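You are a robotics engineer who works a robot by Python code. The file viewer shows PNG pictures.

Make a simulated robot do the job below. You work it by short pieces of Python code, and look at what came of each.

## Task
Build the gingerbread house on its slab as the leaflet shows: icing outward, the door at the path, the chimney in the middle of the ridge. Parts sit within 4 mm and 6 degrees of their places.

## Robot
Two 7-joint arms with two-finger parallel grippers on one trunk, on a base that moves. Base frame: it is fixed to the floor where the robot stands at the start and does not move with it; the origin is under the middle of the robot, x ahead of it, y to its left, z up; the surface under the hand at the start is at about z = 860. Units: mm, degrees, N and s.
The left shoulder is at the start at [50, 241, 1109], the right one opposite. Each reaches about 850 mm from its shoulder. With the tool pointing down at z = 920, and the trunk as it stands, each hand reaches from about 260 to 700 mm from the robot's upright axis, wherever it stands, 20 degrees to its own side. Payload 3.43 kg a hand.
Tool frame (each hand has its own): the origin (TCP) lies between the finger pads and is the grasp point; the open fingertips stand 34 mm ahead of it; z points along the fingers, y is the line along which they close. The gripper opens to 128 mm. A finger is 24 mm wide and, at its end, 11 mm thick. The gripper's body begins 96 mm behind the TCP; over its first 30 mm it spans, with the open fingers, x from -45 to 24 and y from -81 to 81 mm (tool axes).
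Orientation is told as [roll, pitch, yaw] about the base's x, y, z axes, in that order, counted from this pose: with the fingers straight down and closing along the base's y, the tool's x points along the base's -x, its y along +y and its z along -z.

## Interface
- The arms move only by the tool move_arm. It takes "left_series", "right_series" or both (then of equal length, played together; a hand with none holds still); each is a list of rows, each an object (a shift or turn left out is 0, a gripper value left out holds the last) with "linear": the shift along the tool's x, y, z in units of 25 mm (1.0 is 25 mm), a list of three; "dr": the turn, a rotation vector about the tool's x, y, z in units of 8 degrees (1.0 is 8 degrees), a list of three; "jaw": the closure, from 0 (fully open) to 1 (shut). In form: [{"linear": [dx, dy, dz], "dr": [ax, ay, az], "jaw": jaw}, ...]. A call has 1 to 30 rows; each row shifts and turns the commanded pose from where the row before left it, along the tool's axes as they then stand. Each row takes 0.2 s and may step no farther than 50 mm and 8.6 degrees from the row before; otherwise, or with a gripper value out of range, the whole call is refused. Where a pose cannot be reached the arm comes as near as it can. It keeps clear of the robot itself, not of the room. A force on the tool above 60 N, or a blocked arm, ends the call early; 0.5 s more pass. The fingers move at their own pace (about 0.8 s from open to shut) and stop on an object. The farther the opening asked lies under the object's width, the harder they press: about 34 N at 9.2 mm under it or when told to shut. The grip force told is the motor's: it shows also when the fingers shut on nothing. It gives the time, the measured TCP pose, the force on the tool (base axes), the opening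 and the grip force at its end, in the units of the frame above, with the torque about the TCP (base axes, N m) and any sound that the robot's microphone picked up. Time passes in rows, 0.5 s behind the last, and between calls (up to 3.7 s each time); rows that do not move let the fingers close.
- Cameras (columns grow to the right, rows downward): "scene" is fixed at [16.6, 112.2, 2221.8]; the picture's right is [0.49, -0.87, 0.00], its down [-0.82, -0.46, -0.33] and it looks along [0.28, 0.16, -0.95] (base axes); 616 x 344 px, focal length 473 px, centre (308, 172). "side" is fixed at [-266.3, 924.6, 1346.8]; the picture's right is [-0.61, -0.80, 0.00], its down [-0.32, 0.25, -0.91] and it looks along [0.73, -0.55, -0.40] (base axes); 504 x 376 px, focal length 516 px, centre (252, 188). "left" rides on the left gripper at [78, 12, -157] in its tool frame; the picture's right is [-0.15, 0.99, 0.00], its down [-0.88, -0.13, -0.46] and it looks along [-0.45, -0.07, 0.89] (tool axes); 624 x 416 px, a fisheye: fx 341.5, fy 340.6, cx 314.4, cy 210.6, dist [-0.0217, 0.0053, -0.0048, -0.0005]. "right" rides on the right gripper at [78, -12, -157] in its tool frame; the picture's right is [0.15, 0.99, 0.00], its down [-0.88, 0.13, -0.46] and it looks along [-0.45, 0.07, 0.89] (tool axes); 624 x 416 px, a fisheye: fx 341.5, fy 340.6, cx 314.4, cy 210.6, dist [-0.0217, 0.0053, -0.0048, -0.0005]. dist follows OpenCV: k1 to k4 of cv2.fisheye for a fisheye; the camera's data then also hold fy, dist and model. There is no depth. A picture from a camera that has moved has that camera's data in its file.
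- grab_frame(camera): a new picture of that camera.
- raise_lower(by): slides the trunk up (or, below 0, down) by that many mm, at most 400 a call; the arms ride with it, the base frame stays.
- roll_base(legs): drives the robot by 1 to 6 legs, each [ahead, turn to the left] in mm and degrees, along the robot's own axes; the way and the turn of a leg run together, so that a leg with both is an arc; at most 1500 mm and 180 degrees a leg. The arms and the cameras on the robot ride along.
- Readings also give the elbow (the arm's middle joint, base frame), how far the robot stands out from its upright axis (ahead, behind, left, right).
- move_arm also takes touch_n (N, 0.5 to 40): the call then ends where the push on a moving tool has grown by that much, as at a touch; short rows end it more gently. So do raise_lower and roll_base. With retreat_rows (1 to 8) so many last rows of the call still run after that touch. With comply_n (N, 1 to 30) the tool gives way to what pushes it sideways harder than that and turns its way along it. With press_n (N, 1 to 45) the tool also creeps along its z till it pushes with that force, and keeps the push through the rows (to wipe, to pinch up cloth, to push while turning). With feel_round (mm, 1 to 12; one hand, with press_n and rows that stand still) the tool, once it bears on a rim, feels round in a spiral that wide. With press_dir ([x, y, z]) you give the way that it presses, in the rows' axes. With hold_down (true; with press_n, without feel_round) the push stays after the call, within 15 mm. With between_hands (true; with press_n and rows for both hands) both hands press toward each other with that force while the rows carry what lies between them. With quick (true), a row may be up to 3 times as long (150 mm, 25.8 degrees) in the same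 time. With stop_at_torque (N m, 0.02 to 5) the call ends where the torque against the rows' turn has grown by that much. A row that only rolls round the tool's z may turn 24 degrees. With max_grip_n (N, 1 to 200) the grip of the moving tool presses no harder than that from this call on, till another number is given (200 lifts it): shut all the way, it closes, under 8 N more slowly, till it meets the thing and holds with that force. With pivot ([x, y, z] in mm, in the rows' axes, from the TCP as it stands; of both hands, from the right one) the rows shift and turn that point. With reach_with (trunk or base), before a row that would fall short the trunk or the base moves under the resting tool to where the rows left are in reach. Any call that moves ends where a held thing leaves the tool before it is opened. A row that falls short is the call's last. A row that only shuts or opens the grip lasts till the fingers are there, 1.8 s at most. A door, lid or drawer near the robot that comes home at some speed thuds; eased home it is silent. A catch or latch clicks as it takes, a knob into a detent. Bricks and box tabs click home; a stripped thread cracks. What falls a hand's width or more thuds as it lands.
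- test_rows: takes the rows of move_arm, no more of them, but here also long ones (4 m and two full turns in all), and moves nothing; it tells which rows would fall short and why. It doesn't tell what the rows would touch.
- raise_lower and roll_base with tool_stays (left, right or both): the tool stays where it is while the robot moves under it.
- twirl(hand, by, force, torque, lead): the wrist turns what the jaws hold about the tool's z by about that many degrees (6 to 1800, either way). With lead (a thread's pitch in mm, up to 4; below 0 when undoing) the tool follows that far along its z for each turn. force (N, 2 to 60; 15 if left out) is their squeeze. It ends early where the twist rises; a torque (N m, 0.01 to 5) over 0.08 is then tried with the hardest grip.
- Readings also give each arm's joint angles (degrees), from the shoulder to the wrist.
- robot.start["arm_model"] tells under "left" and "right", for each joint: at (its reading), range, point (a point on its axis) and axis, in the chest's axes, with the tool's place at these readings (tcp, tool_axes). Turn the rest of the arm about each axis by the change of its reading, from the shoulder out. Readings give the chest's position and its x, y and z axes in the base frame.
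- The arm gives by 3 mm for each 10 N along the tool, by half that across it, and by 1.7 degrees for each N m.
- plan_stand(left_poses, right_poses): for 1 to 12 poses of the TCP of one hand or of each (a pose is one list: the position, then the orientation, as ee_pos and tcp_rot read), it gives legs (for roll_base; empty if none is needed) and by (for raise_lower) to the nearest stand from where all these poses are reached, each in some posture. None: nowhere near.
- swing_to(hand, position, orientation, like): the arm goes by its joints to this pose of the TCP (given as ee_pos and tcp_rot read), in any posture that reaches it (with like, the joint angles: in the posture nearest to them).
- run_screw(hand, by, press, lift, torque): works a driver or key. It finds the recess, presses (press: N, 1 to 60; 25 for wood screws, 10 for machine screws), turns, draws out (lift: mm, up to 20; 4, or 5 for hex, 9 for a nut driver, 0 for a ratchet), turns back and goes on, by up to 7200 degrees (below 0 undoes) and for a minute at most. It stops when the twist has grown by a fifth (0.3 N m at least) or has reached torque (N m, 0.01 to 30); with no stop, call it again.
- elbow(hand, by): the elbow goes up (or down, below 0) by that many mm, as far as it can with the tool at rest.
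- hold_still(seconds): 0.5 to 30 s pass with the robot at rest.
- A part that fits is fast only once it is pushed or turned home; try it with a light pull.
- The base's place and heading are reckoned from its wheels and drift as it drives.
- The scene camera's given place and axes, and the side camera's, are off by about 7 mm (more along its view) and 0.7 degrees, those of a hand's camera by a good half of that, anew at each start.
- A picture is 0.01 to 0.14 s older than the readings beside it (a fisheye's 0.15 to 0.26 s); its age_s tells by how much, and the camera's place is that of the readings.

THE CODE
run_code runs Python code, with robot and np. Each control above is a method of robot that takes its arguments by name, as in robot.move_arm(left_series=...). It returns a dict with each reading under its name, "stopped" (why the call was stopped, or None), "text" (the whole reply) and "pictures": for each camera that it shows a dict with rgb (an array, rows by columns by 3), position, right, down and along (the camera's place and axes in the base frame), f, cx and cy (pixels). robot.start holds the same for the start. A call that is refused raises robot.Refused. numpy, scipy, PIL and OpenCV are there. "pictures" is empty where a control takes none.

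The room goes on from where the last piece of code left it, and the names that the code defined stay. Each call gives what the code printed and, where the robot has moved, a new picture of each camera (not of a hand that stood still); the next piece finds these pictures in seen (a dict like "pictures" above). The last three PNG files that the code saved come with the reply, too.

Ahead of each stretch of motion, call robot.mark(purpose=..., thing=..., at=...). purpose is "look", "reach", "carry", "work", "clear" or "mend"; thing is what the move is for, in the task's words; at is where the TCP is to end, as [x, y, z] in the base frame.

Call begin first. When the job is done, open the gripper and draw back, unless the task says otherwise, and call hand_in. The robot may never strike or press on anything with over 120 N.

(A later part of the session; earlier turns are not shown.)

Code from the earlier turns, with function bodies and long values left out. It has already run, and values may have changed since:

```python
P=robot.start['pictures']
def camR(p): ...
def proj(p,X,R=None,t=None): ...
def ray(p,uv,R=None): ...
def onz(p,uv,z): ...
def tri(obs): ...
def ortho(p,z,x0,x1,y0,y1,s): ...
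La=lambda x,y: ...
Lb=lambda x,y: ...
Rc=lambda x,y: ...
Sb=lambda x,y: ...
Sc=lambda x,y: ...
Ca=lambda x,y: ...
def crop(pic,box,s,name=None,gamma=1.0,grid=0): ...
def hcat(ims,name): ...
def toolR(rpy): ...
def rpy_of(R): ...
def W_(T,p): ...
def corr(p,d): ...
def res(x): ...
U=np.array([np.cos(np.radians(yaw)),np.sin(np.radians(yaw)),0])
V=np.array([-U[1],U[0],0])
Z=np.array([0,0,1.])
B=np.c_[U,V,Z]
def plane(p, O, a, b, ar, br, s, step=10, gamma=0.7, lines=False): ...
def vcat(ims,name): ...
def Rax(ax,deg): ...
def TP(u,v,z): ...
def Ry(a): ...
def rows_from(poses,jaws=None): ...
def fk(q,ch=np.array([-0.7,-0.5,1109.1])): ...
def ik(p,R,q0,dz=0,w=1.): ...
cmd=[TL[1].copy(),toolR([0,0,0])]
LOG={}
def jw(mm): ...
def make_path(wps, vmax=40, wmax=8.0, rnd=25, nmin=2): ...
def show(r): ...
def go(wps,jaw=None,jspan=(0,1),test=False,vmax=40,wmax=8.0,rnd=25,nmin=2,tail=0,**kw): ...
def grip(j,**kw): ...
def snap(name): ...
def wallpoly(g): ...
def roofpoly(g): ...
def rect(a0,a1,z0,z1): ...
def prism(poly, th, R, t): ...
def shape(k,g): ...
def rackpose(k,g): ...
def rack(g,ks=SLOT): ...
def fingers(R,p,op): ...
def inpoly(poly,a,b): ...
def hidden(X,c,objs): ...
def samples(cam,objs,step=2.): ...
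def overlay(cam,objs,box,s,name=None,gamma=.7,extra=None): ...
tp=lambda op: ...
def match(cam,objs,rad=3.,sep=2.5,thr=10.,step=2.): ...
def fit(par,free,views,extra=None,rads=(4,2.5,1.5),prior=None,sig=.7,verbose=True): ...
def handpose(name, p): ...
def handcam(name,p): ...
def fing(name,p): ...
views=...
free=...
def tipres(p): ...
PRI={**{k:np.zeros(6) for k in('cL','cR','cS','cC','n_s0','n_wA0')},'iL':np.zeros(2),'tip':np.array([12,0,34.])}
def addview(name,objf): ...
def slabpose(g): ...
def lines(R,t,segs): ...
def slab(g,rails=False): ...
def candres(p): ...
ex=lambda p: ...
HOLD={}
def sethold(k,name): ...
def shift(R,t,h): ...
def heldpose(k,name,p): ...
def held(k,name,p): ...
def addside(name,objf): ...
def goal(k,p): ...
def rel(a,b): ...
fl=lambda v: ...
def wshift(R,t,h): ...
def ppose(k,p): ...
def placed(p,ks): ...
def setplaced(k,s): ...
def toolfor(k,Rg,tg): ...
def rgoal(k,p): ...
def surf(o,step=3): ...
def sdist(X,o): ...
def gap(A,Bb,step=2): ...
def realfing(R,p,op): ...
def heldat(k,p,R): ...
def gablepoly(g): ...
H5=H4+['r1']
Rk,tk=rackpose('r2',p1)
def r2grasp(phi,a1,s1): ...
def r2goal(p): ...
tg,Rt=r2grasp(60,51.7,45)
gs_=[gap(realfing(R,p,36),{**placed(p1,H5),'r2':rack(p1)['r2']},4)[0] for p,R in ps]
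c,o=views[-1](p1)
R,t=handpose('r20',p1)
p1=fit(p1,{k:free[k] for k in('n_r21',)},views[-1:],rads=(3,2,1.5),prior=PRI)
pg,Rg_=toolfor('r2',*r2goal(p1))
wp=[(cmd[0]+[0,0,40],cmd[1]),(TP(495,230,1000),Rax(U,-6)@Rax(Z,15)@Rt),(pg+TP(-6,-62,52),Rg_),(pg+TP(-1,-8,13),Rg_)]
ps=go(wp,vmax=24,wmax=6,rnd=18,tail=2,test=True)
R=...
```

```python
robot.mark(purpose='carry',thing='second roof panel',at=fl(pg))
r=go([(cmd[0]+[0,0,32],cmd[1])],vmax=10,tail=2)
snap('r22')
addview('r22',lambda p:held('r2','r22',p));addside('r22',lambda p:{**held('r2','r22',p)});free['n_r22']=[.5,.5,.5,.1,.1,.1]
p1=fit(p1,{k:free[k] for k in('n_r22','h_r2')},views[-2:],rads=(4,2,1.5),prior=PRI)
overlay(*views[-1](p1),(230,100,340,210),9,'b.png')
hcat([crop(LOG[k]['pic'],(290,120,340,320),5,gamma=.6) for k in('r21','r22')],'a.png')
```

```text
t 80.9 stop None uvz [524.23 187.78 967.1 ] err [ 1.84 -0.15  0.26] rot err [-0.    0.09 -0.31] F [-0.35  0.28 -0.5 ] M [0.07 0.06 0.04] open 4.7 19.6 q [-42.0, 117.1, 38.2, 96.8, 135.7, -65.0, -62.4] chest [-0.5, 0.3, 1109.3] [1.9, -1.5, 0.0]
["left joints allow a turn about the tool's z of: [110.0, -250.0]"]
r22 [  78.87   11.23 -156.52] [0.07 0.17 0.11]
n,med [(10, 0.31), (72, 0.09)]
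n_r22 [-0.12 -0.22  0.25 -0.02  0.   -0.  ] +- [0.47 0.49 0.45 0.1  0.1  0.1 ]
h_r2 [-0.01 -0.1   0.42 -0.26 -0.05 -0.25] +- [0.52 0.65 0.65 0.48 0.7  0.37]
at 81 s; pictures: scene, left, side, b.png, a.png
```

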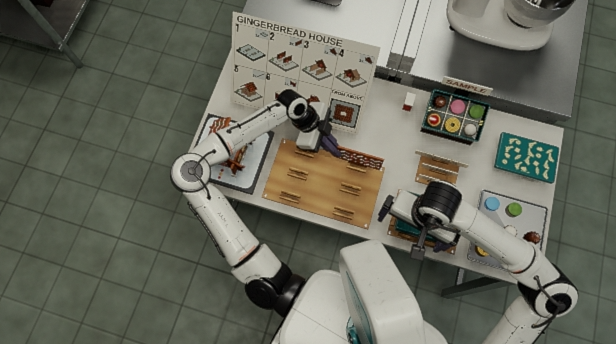

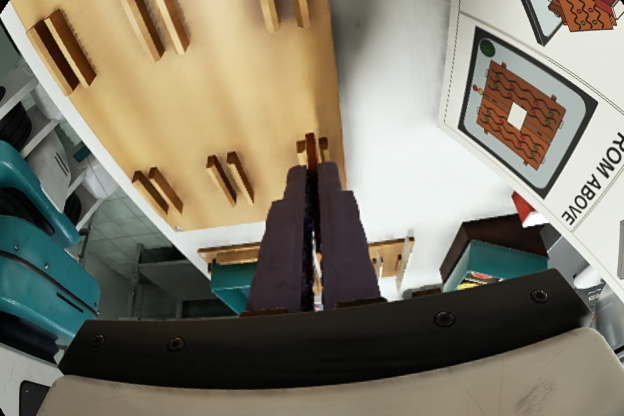

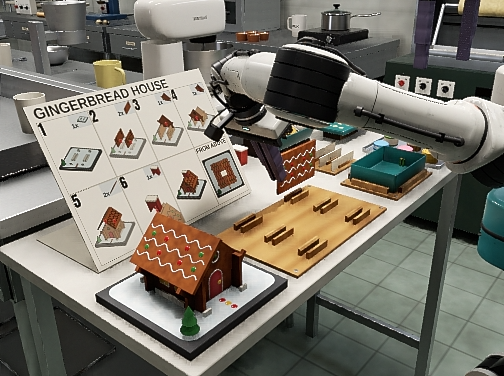

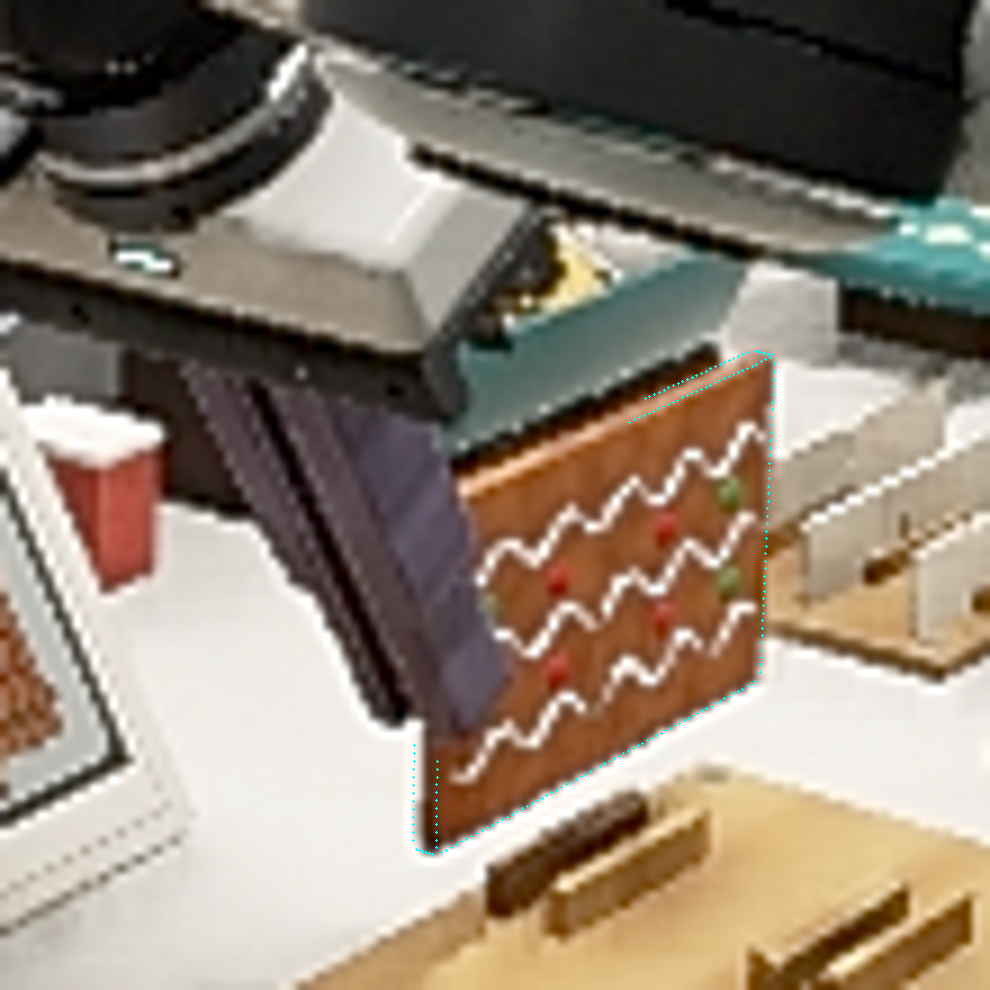

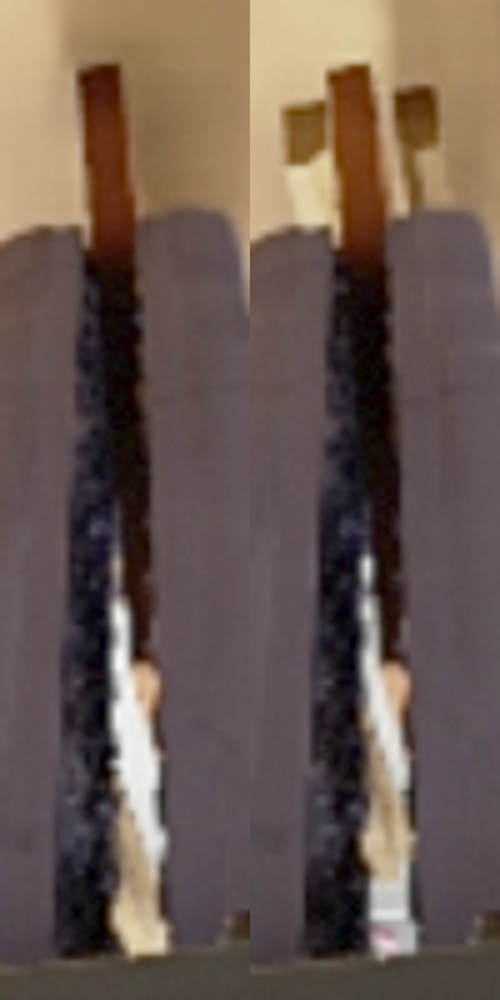

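```python
wp=[(TP(500,220,1015),Rax(U,-5)@Rax(Z,14)@Rt),(pg+TP(-8,-72,68),Rg_),(pg+TP(-1.5,-15,21),Rg_)]
ps=make_path(wp,24,6,18)
print([(gap(heldat('r2',p,R),placed(p1,H5),4)[0],gap(realfing(R,p,6),placed(p1,H5),4)[0]) for p,R in ps])
r=go(wp,vmax=24,wmax=6,rnd=18,tail=2)
snap('r23')
addview('r23',lambda p:{**slab(p),**placed(p,H5),**held('r2','r23',p)});addside('r23',lambda p:{**slab(p),**placed(p,H5),**held('r2','r23',p)})
free['n_r23']=[1,1,1,.2,.2,.2]
p1=fit(p1,{k:free[k] for k in('n_r23','h_r2')},views[-2:],rads=(4,2,1.5),prior=PRI)
print(rel(heldpose('r2','r23',p1),r2goal(p1)));print(rel(handpose('r23',p1),cmd[::-1]))
overlay(*views[-2](p1),(100,0,430,330),3,'a.png',gamma=.8)
overlay(*views[-1](p1),(110,160,270,330),7,'b.png')
```

```text
[(243.0, 178.8), (238.7, 178.5), (230.4, 177.7), (221.1, 175.7), (211.9, 166.8), (201.2, 150.5), (191.7, 132.6), (182.8, 116.1), (174.6, 102.7), (167.0, 89.9), (156.3, 77.1), (145.5, 64.8), (135.4, 55.0), (126.1, 47.5), (117.7, 48.6), (110.1, 53.9), (103.6, 60.5), (97.5, 69.3), (85.5, 77.0), (67.5, 60.1), (44.5, 37.1), (26.4, 19.1), (17.6, 10.8)]
24 rows: every row is in reach
t 85.8 stop None uvz [370.89 459.9  991.5 ] err [ 0.51  0.95 -0.17] rot err [0.15 0.04 0.08] F [-0.78  0.17 -0.8 ] M [0.   0.06 0.05] open 4.7 19.7 q [-40.7, 48.3, 84.3, 103.6, 112.7, -101.2, 11.9] chest [-0.5, 0.3, 1109.3] [1.9, -1.5, 0.0]
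["left joints allow a turn about the tool's z of: [180.0, -160.0]"]
r23 [  77.04   11.94 -156.17] [0.   0.15 0.11]
n,med [(264, 0.23), (476, 0.11)]
n_r23 [-0.52 -1.2   0.49 -0.04  0.13 -0.2 ] +- [0.29 0.21 0.36 0.09 0.13 0.08]
h_r2 [ 0.13 -0.02  0.18 -0.14 -0.04 -0.21] +- [0.23 0.88 1.11 0.91 0.27 0.16]
(array([ -1.33, -14.87,  20.55]), array([ 0.26, -0.03, -0.13]))
(array([ 0.39, -0.15, -0.01]), array([ 0.21,  0.22, -0.08]))
at 86 s; pictures: scene, left, side, a.png, b.png
```

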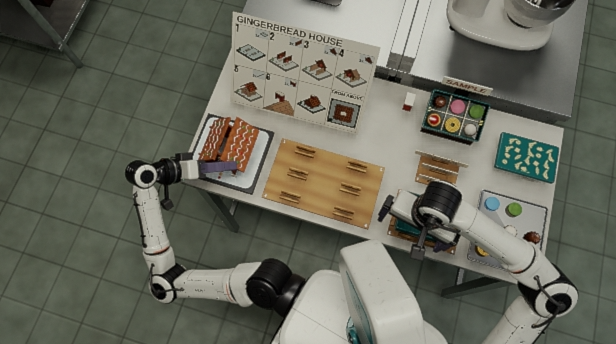

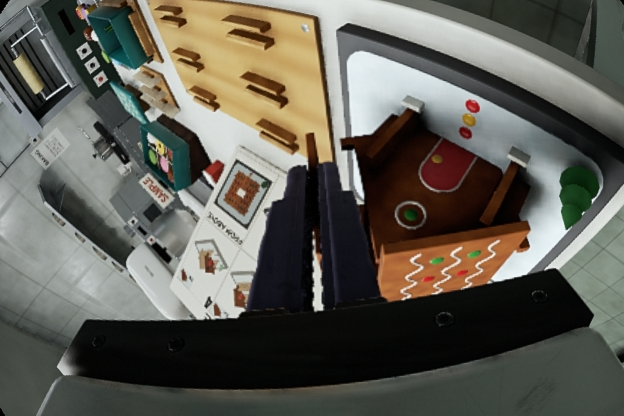

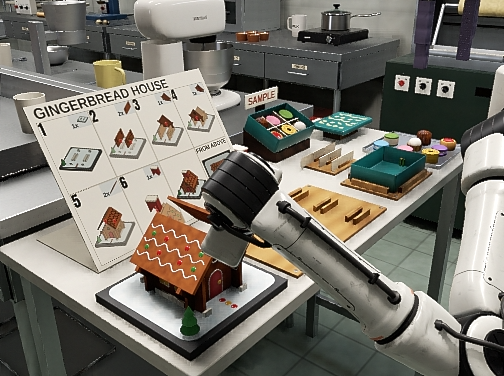

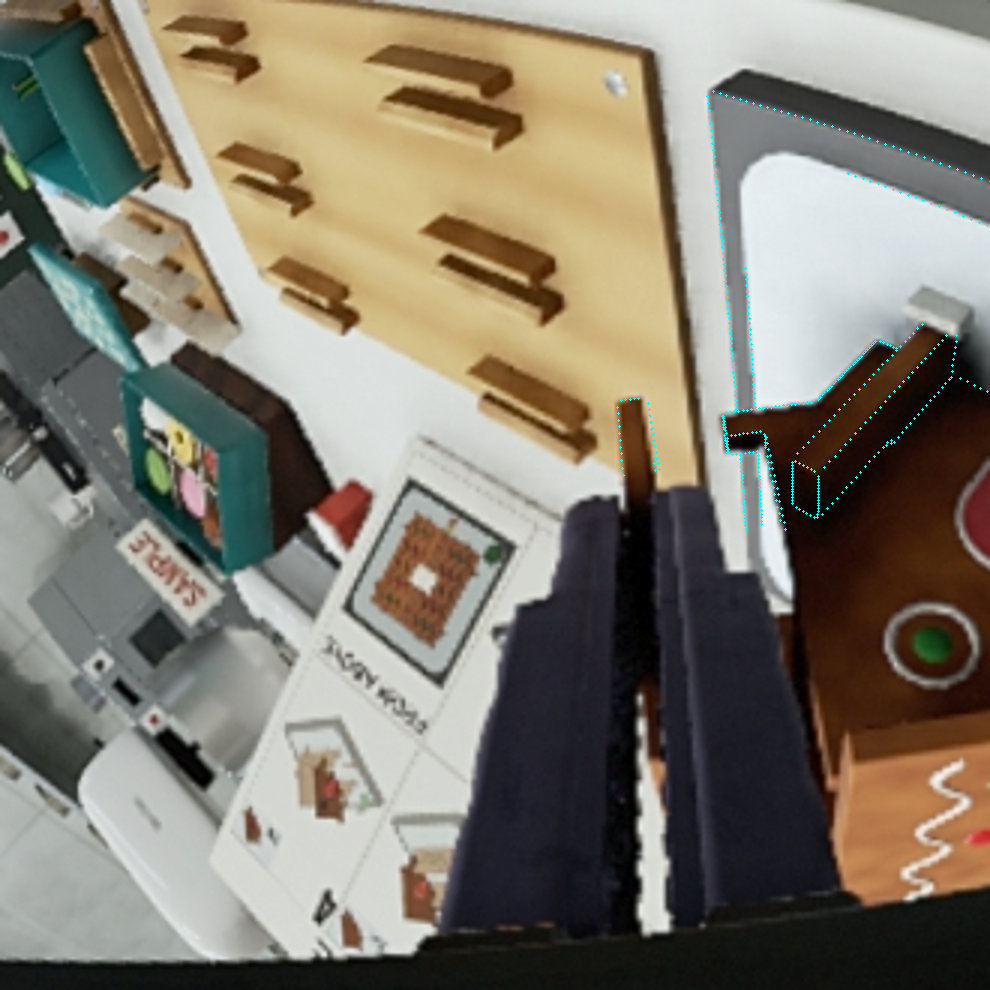

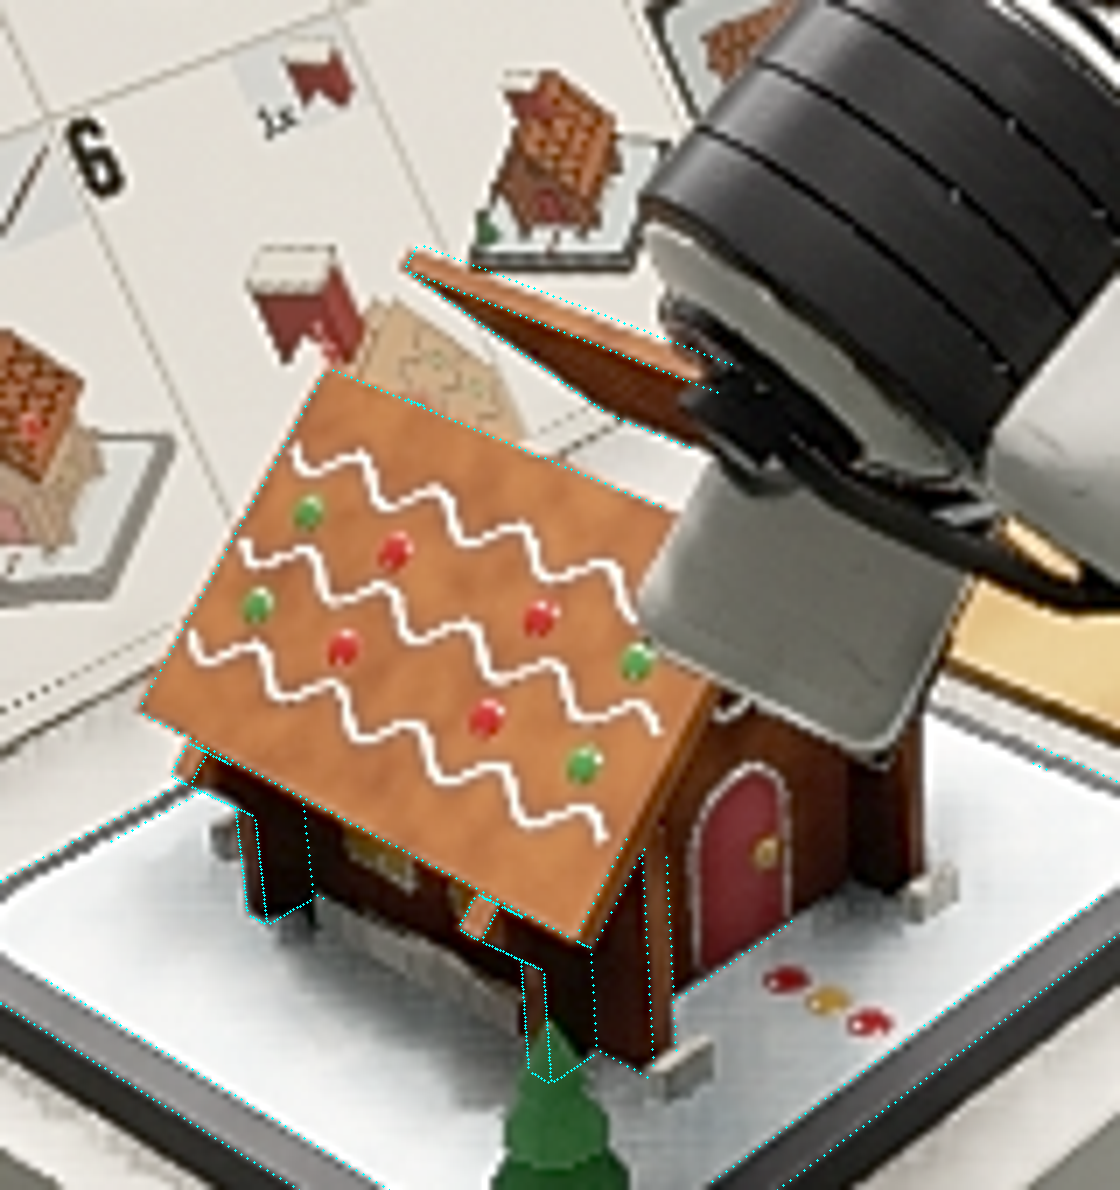

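```python
d,a=rel(heldpose('r2','r23',p1),r2goal(p1));c0=cmd[0]-TP(*d)+TP(-.2,0,0);Rn=cmd[1]
r=go([(c0+TP(0,-1.5,6),Rn),(c0+TP(0,0,1.5),Rn),(c0+TP(0,0,-3.5),Rn)],vmax=2.6,rnd=1,touch_n=3)
snap('r24')
addview('r24',lambda p:{**slab(p),**placed(p,H5),**held('r2','r24',p)});addside('r24',lambda p:{**slab(p),**placed(p,H5),**held('r2','r24',p)})
free['n_r24']=[1,1,1,.2,.2,.2]
p1=fit(p1,{k:free[k] for k in('n_r24','h_r2')},views[-2:],rads=(4,2,1.5),prior=PRI)
print(rel(heldpose('r2','r24',p1),r2goal(p1)));print(rel(handpose('r24',p1),(Rn,c0)))
crop(LOG['r24']['pic'],(250,80,530,320),4,'a.png',gamma=.5)
overlay(*views[-1](p1),(110,160,270,330),7,'b.png')
```

```text
13 rows: every row is in reach
t 89.1 stop stopped in row 13 (left hand): the force on the tool changed by as much as was asked; the commanded pose now lies on the row's line, as far along as the tool got uvz [370.62 473.38 971.  ] err [-0.89 -0.43  3.39] rot err [ 0.19 -0.06  0.08] F [-0.02 -0.1   0.9 ] M [-0.02 -0.05  0.04] open 4.7 19.7 q [-40.2, 47.4, 82.2, 100.3, 111.0, -101.2, 7.3] chest [-0.5, 0.3, 1109.3] [1.9, -1.5, 0.0]
["left joints allow a turn about the tool's z of: [180.0, -170.0]", "stopped in row 13 (left hand): the force on the tool changed by as much as was asked; the commanded pose now lies on the row's line, as far along as the tool got"]
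r24 [  76.22   12.81 -156.83] [-0.02  0.23  0.09]
n,med [(220, 0.25), (334, 0.1)]
n_r24 [ 0.42  0.55  0.84  0.06  0.05 -0.04] +- [0.29 0.2  0.37 0.09 0.15 0.1 ]
h_r2 [ 0.14 -0.02  0.02 -0.19  0.42  0.02] +- [0.74 0.91 1.2  1.08 0.68 0.54]
(array([-0.17,  1.4 ,  0.37]), array([-0.05, -0.06,  0.26]))
(array([0.15, 0.97, 0.38]), array([0.37, 0.06, 0.11]))
at 89 s; pictures: scene, left, side, a.png, b.png
```

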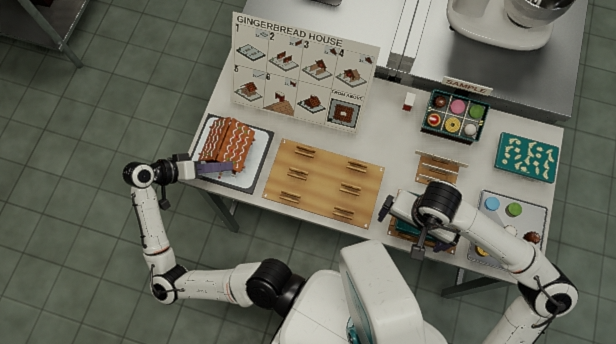

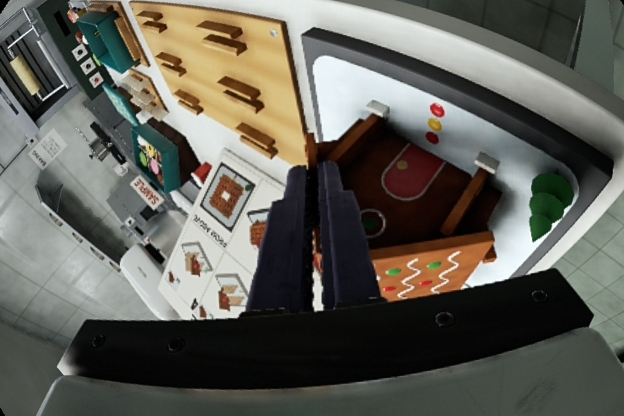

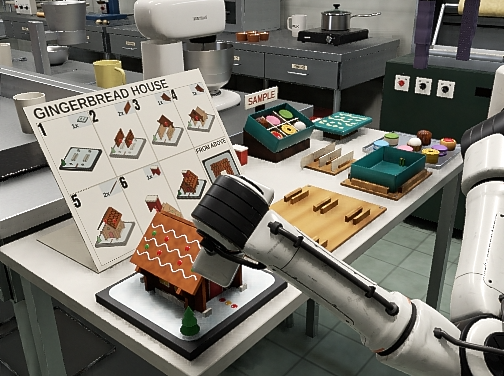

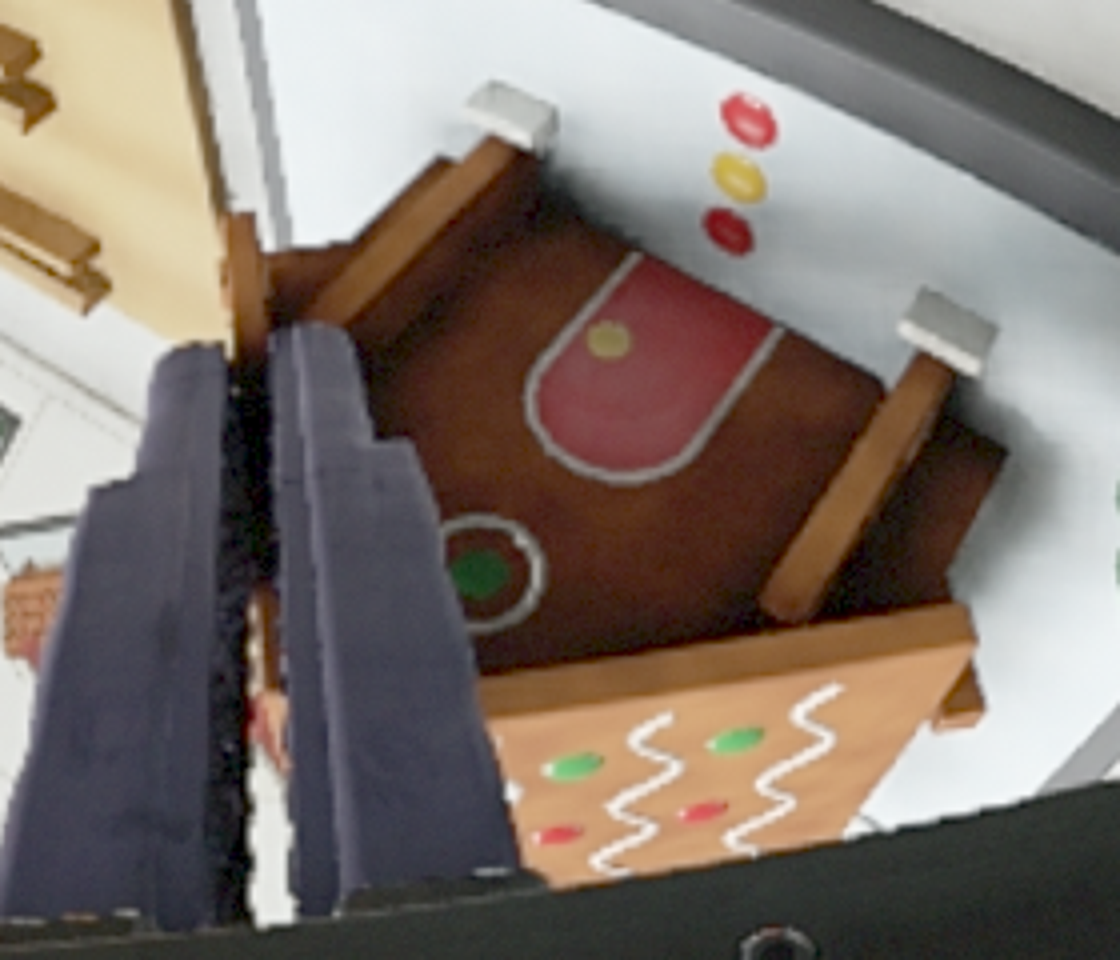

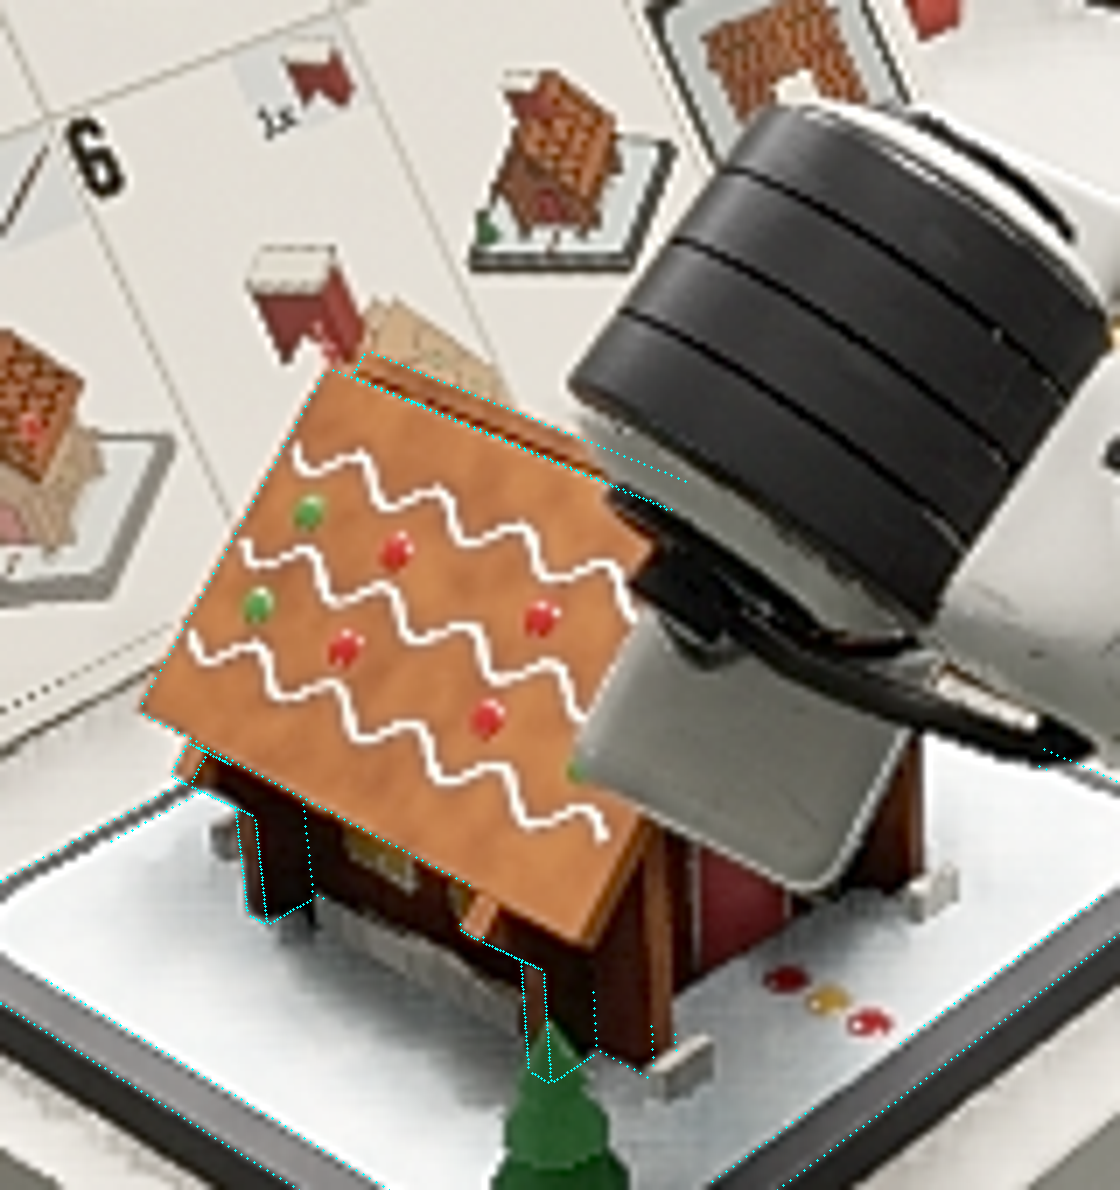

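```python
cmd[0]=c0+TP(0,0,0)
out=cmd[0]+TP(-48,6,12)
robot.mark(purpose='clear',thing='second roof panel',at=fl(out))
grip(jw(20))
r=go([(cmd[0]+TP(-24,3,3),cmd[1]),(out,cmd[1])],vmax=11,rnd=6,tail=2)
snap('r25')
H6=H5+['r2'];setplaced('r2',[2,2,2,1,1,1]);p1['p_r2']=np.array([0,-.5,1.3,0,0,0])
def fingers(R,p,op):
    o={};Rf=R@np.array([[0,1,0],[-1,0,0],[0,0,1.]]).T
    for s in(-1,1):
        o['_f%d'%s]=prism(rect(-14,14,-3,36),13,Rf,p+R[:,1]*s*(op/2+5.5));o['_g%d'%s]=prism(rect(-14,14,-100,0),23,Rf,p+R[:,1]*s*(op/2+10.5))
    o['_body']=prism(rect(-26,47,-170,-94),190,Rf,p);return o
def realfing(R,p,op):
    o={};Rf=R@np.array([[0,1,0],[-1,0,0],[0,0,1.]]).T
    for s in(-1,1):
        o['f%d'%s]=prism(rect(-12,12,-3,34),11,Rf,p+R[:,1]*s*(op/2+5.5));o['g%d'%s]=prism(rect(-12.5,12.5,-96,-1),20,Rf,p+R[:,1]*s*(op/2+10))
    o['body']=prism(rect(-30,45,-170,-96),170,Rf,p);o['cam']=prism(rect(-110,-30,-200,-140),70,Rf,p);o['wrist']=prism(rect(-55,55,-290,-170),110,Rf,p);return o
addview('r25',lambda p:{**slab(p),**placed(p,H6)});addside('r25',lambda p:{**slab(p),**placed(p,H6)})
free['n_r25']=[1,1,1,.2,.2,.2]
p1=fit(p1,{k:free[k] for k in('n_r25','p_r1','p_r2','p_gD')},views[-2:],rads=(4,2,1.5),prior=PRI)
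overlay(*views[-2](p1),(250,60,580,330),3,'a.png',gamma=.6)
SC=robot.grab_frame(camera='scene')['pictures']['scene']
p1=fit(p1,{'cC':[6,6,10,.6,.6,.6]},[lambda p:(corr(P['scene'],p['cC']),{**rack(p),**fing('s0',p)}),lambda p:(corr(SC,p['cC']),{**slab(p),**placed(p,H6),**fing('r25',p)})],rads=(2.5,1.5),prior=PRI)
def chim(p,R,t):
    a,b,h,n,ca,ch=p['cd'];return {'ch':prism(np.array([(-a,0),(-n,0),(0,n),(n,0),(a,0),(a,h),(-a,h)]),2*b,R,t),'cap':prism(rect(-a-ca,a+ca,h,h+ch),2*(b+ca),R,t)}
def chpose(p): return B@Rax(Z,-90+p['cp'][3]),TP(*p['cp'][:3])
p1['cd']=np.array([21,13,36,19,1,4.]);p1['cp']=np.array([777,11,864,0.])
ims=[]
for n in('gB1','r21','r22','r23','r25'):
    c=handcam(n,p1);u,v=proj(c,chpose(p1)[1]+[0,0,20])[0].astype(int);ims.append(overlay(c,chim(p1,*chpose(p1)),(u-25,v-25,u+25,v+25),6))
for c in(corr(P['side'],p1['cS']),corr(SC,p1['cC'])):
    u,v=proj(c,chpose(p1)[1]+[0,0,20])[0].astype(int);ims.append(overlay(c,chim(p1,*chpose(p1)),(u-18,v-18,u+18,v+18),14))
hcat(ims[:5],'b.png');hcat(ims[5:],'c.png')
```

```text
t 89.6 stop None uvz [370.59 473.28 971.  ] err [-0.91 -0.53 -0.11] rot err [0.15 0.04 0.08] F [-1.06 -0.17 -0.5 ] M [ 0.01 -0.   -0.02] open 20.0 0.0 q [-40.2, 47.4, 82.2, 100.3, 111.0, -101.2, 7.3] chest [-0.5, 0.3, 1109.3] [1.9, -1.5, 0.0]
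["left joints allow a turn about the tool's z of: [180.0, -170.0]"]
9 rows: every row is in reach
t 91.5 stop None uvz [323.39 481.23 981.7 ] err [-0.11  1.42 -1.41] rot err [ 0.23 -0.15  0.28] F [-0.09  0.53  0.3 ] M [ 0.01 -0.04  0.02] open 20.0 0.2 q [-46.5, 42.8, 90.6, 102.6, 115.6, -104.9, 6.2] chest [-0.5, 0.3, 1109.5] [1.9, -1.5, 0.0]
["left joints allow a turn about the tool's z of: [180.0, -170.0]"]
r25 [  78.33   10.84 -156.43] [ 0.06  0.12 -0.01]
n,med [(317, 0.19), (314, 0.07)]
n_r25 [ 0.58 -1.05  0.03  0.09 -0.01 -0.01] +- [0.25 0.24 0.27 0.07 0.16 0.1 ]
p_r1 [ 0.3  -0.62  1.29  0.19 -0.26  0.38] +- [1.09 0.47 0.58 0.54 0.28 0.35]
p_r2 [ 0.74 -0.27  1.02  0.    0.04  0.08] +- [1.13 1.13 0.95 0.33 0.41 0.53]
p_gD [ 0.73 -1.27  0.13 -0.01 -0.05  0.07] +- [0.37 0.21 0.24 0.09 0.61 0.24]
n,med [(161, 0.1), (318, 0.22)]
cC [-2.42  2.6  -6.45 -0.71 -0.37 -0.37] +- [4.02 4.76 1.41 0.19 0.16 0.07]
at 92 s; pictures: scene, left, side, a.png, b.png, c.png
```

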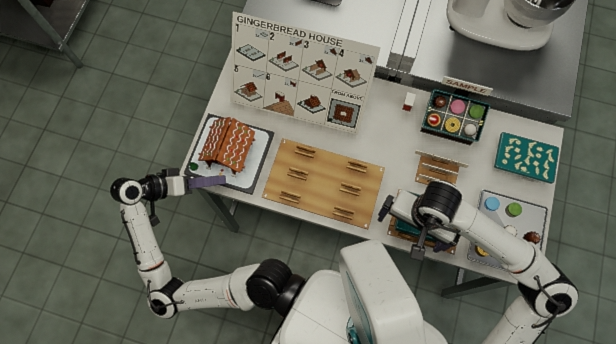

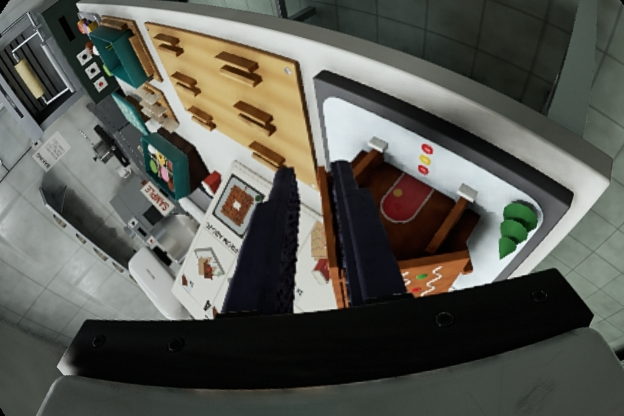

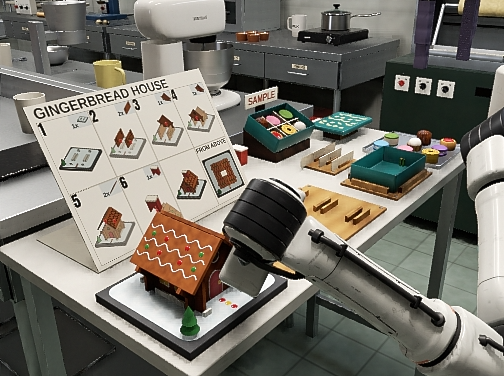

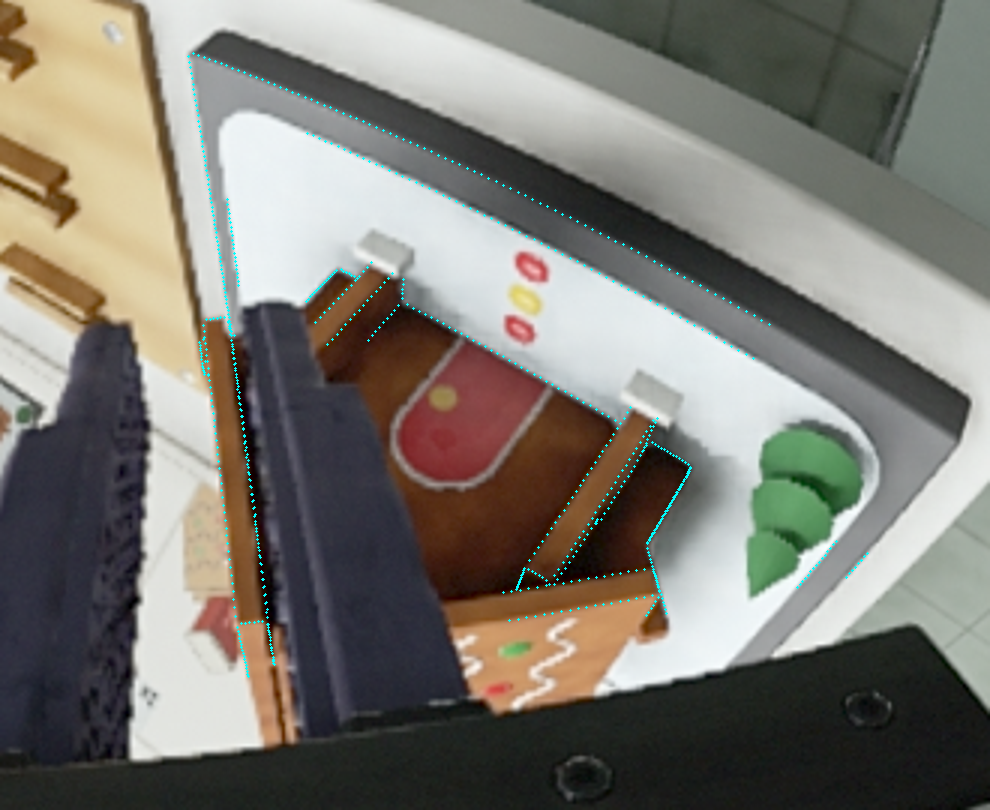

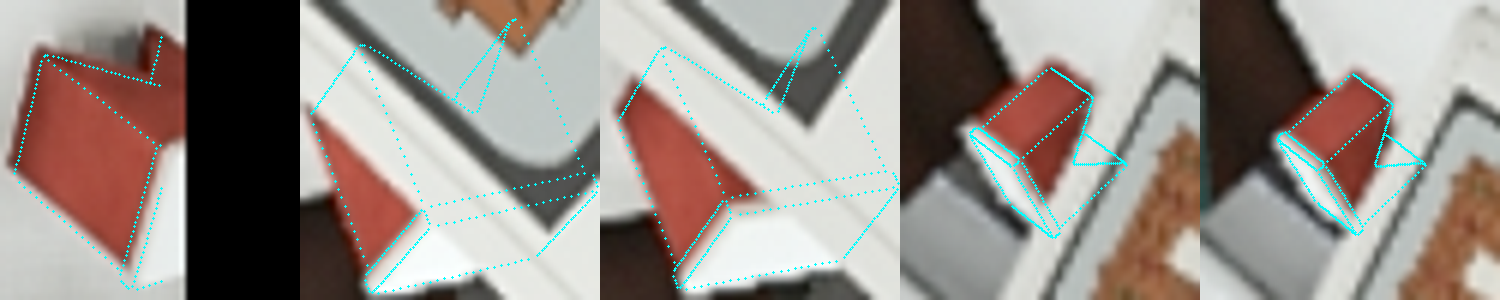

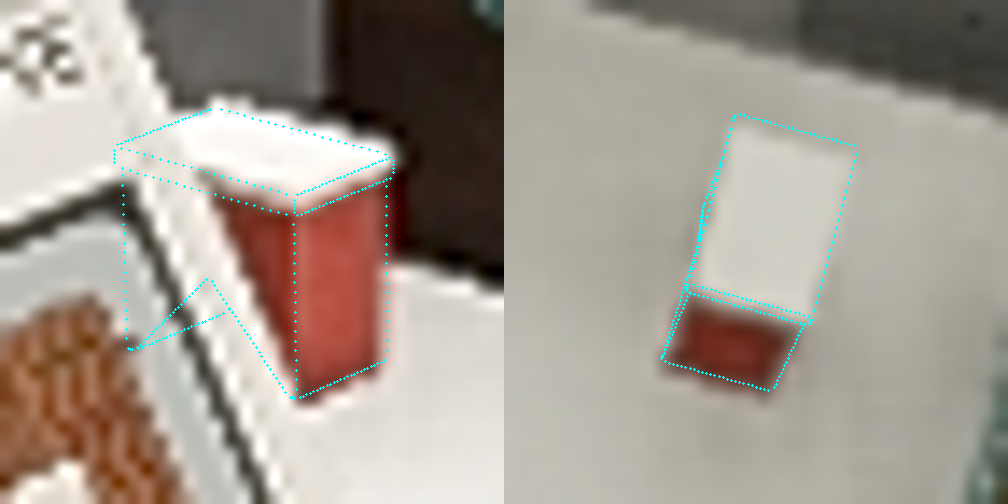

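```python
cS=corr(P['side'],p1['cS']);cC=corr(P['scene'],p1['cC'])
for n,a,b in[('leafTR',(20+893/5,60+42/5),Ca(951,238)),('leafTL',(20+15/5,60+237/5),Ca(215,57))]:
    X,r=tri([(cS,a),(cC,b)]);print(n,X@B,r)
print(onz(cC,Ca(838,670),863)@B,onz(cS,(20+392/5,60+1065/5),863)@B)
hcat([crop(SC,(395,65,505,155),7),crop(LOG['r25']['side'],(225,80,325,170),7)],'a.png')
p1['cp']=np.array([775.5,10.5,863,0.])
for lean in(30,35,40):
    Rc_=Rax(V,-lean)@Ry(0);tip=TP(778,10.5,882);tg=tip-34*Rc_[:,2]
    print(lean,tg@B,ik(tg,Rc_,np.array([90,14,-100,53,69,-53,66.])))
    wp=[(TP(335,400,1010),Rax(U,15)@cmd[1]),(TP(520,90,1030),Rc_),(tg-70*Rc_[:,2],Rc_),(tg,Rc_)]
    ps=go(wp,vmax=40,wmax=7,rnd=30,test=True)
```

```text
leafTR [ 776.29  139.77 1126.7 ] [array([0.17, 0.09]), array([-0.05, -0.15])]
leafTL [ 768.1   557.75 1126.14] [array([0.06, 0.03]), array([-0.02, -0.03])]
[630.8  136.23 863.  ] [617.99 554.83 863.  ]
30 [761.    10.5  911.44] (array([  94.72,   11.54, -101.29,   42.46,   78.84,  -65.17,   48.21]), np.float64(2.5205334074621e-05), array([ 356.28,  283.41, 1130.5 ]))
21 rows: left hand would fall short: row 16, 17, 18, 19, 20, 21 (row 16: joint 1, 2 at its end (1 is at the shoulder); short by 15.0 mm and 0.0 degrees; another posture of the arm reaches the last pose; with reach_with the robot looks for a place from which the rows are in reach)
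35 [758.5   10.5  909.85] (array([  94.68,   15.62, -102.04,   52.57,   71.23,  -62.61,   57.09]), np.float64(0.002314490275989489), array([ 352.48,  305.26, 1129.72]))
21 rows: left hand would fall short: row 17, 18, 19, 20, 21 (row 17: joint 1, 2 at its end (1 is at the shoulder); short by 39.0 mm and 0.0 degrees; another posture of the arm reaches the last pose; with reach_with the robot looks for a place from which the rows are in reach)
40 [756.15  10.5  908.05] (array([  94.02,   18.55, -102.37,   60.24,   62.85,  -61.08,   65.09]), np.float64(6.464285109209815e-05), array([ 349.02,  320.7 , 1125.85]))
20 rows: left hand would fall short: row 16, 17, 18, 19, 20 (row 16: joint 1, 2 at its end (1 is at the shoulder); short by 24.0 mm and 0.0 degrees; another posture of the arm reaches the last pose; with reach_with the robot looks for a place from which the rows are in reach)
at 92 s; pictures: scene, side, a.png
```

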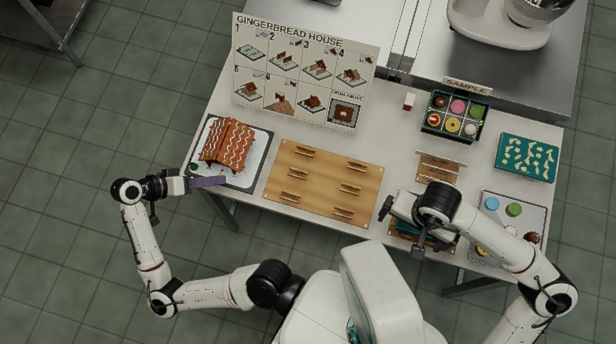

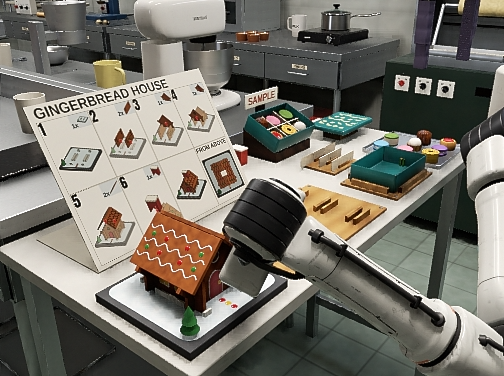

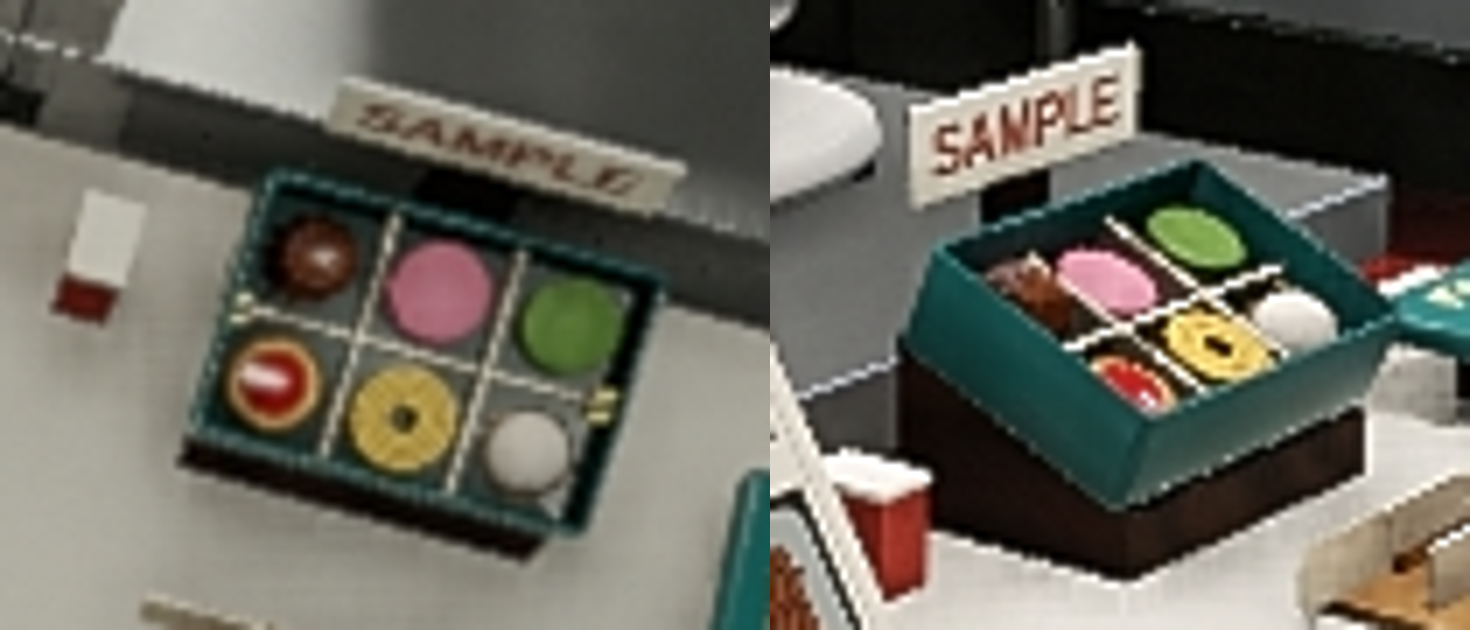

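```python
cC2=corr(SC,p1['cC'])
for n,a,b in[('boxNL',(1145,425),(188,420)),('boxFL',(940,245),(272,168)),('boxNR',(1405,312),(585,533))]:
    X,r=tri([(cS,(225+(a[0]-770)/7,80+a[1]/7)),(cC2,(395+b[0]/7,65+b[1]/7))]);print(n,X@B,r)
lean=33;Rc_=Rax(V,-lean)@Ry(0);tip=TP(778,10.5,882);tg=tip-34*Rc_[:,2]
for u1,v1,z1,l1,t1 in[(330,380,985,45,-20),(330,380,960,55,-10),(330,380,960,50,10),(400,340,950,50,0),(450,300,945,50,0),(330,250,960,40,-30),(400,200,950,33,-40),(450,250,950,45,20),(500,100,950,33,-35)]:
    wp=[(TP(u1,v1,z1),Rax(U,t1)@Rax(V,-l1)@Ry(0)),(TP(580,50,980),Rc_),(tg-70*Rc_[:,2],Rc_),(tg,Rc_)]
    print((u1,v1,z1,l1,t1),robot.test_rows(left_series=rows_from(make_path(wp,40,8,30)))['text'][:150])
```

```text
boxNL [686.5  -41.06 928.77] [array([-0.21, -0.09]), array([0.04, 0.19])]
boxFL [784.98 -43.26 978.25] [array([-0.31, -0.14]), array([0.07, 0.29])]
boxNR [ 685.44 -211.68  930.76] [array([0.18, 0.07]), array([-0.03, -0.18])]
(330, 380, 985, 45, -20) left hand would fall short: row 5, 6, 7, 8, 9, 10, 11, 12, 13, 14, 15 (row 5: joint 4 at its end (1 is at the shoulder); short by 11.0 mm and 2.0 degr
(330, 380, 960, 55, -10) left hand would fall short: row 6, 7, 8, 9, 10, 11, 12, 13, 14, 15, 16, 17 (row 6: joint 4 at its end (1 is at the shoulder); short by 22.0 mm and 7.0
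(330, 380, 960, 50, 10) left hand would fall short: row 7, 8, 9, 10, 11, 12, 13, 14 (row 7: joint 4 at its end (1 is at the shoulder); short by 19.0 mm and 8.0 degrees; anoth
(400, 340, 950, 50, 0) left hand would fall short: row 6, 7, 8, 9, 10 (row 6: joint 4 at its end (1 is at the shoulder); short by 21.0 mm and 6.0 degrees; another posture of
(450, 300, 945, 50, 0) left hand would fall short: row 6, 7, 8 (row 6: joint 4 at its end (1 is at the shoulder); short by 24.0 mm and 5.0 degrees; another posture of the ar
(330, 250, 960, 40, -30) left hand would fall short: row 5, 6, 7, 8, 9, 10, 11 (row 5: joint 4 at its end (1 is at the shoulder); short by 12.0 mm and 1.0 degrees; another pos
(400, 200, 950, 33, -40) left hand would fall short: row 7, 8, 9, 19, 20, 21 (row 7: joint 4 at its end (1 is at the shoulder); short by 4.0 mm and 0.0 degrees; another postur
(450, 250, 950, 45, 20) left hand would fall short: row 6, 7, 8, 9 (row 6: joint 4 at its end (1 is at the shoulder); short by 18.0 mm and 5.0 degrees; another posture of the
(500, 100, 950, 33, -35) left hand would fall short: row 17, 18, 19, 20, 21, 22 (row 17: joint 1, 2 at its end (1 is at the shoulder); short by 10.0 mm and 0.0 degrees; anothe
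at 92 s; pictures: scene, side
```

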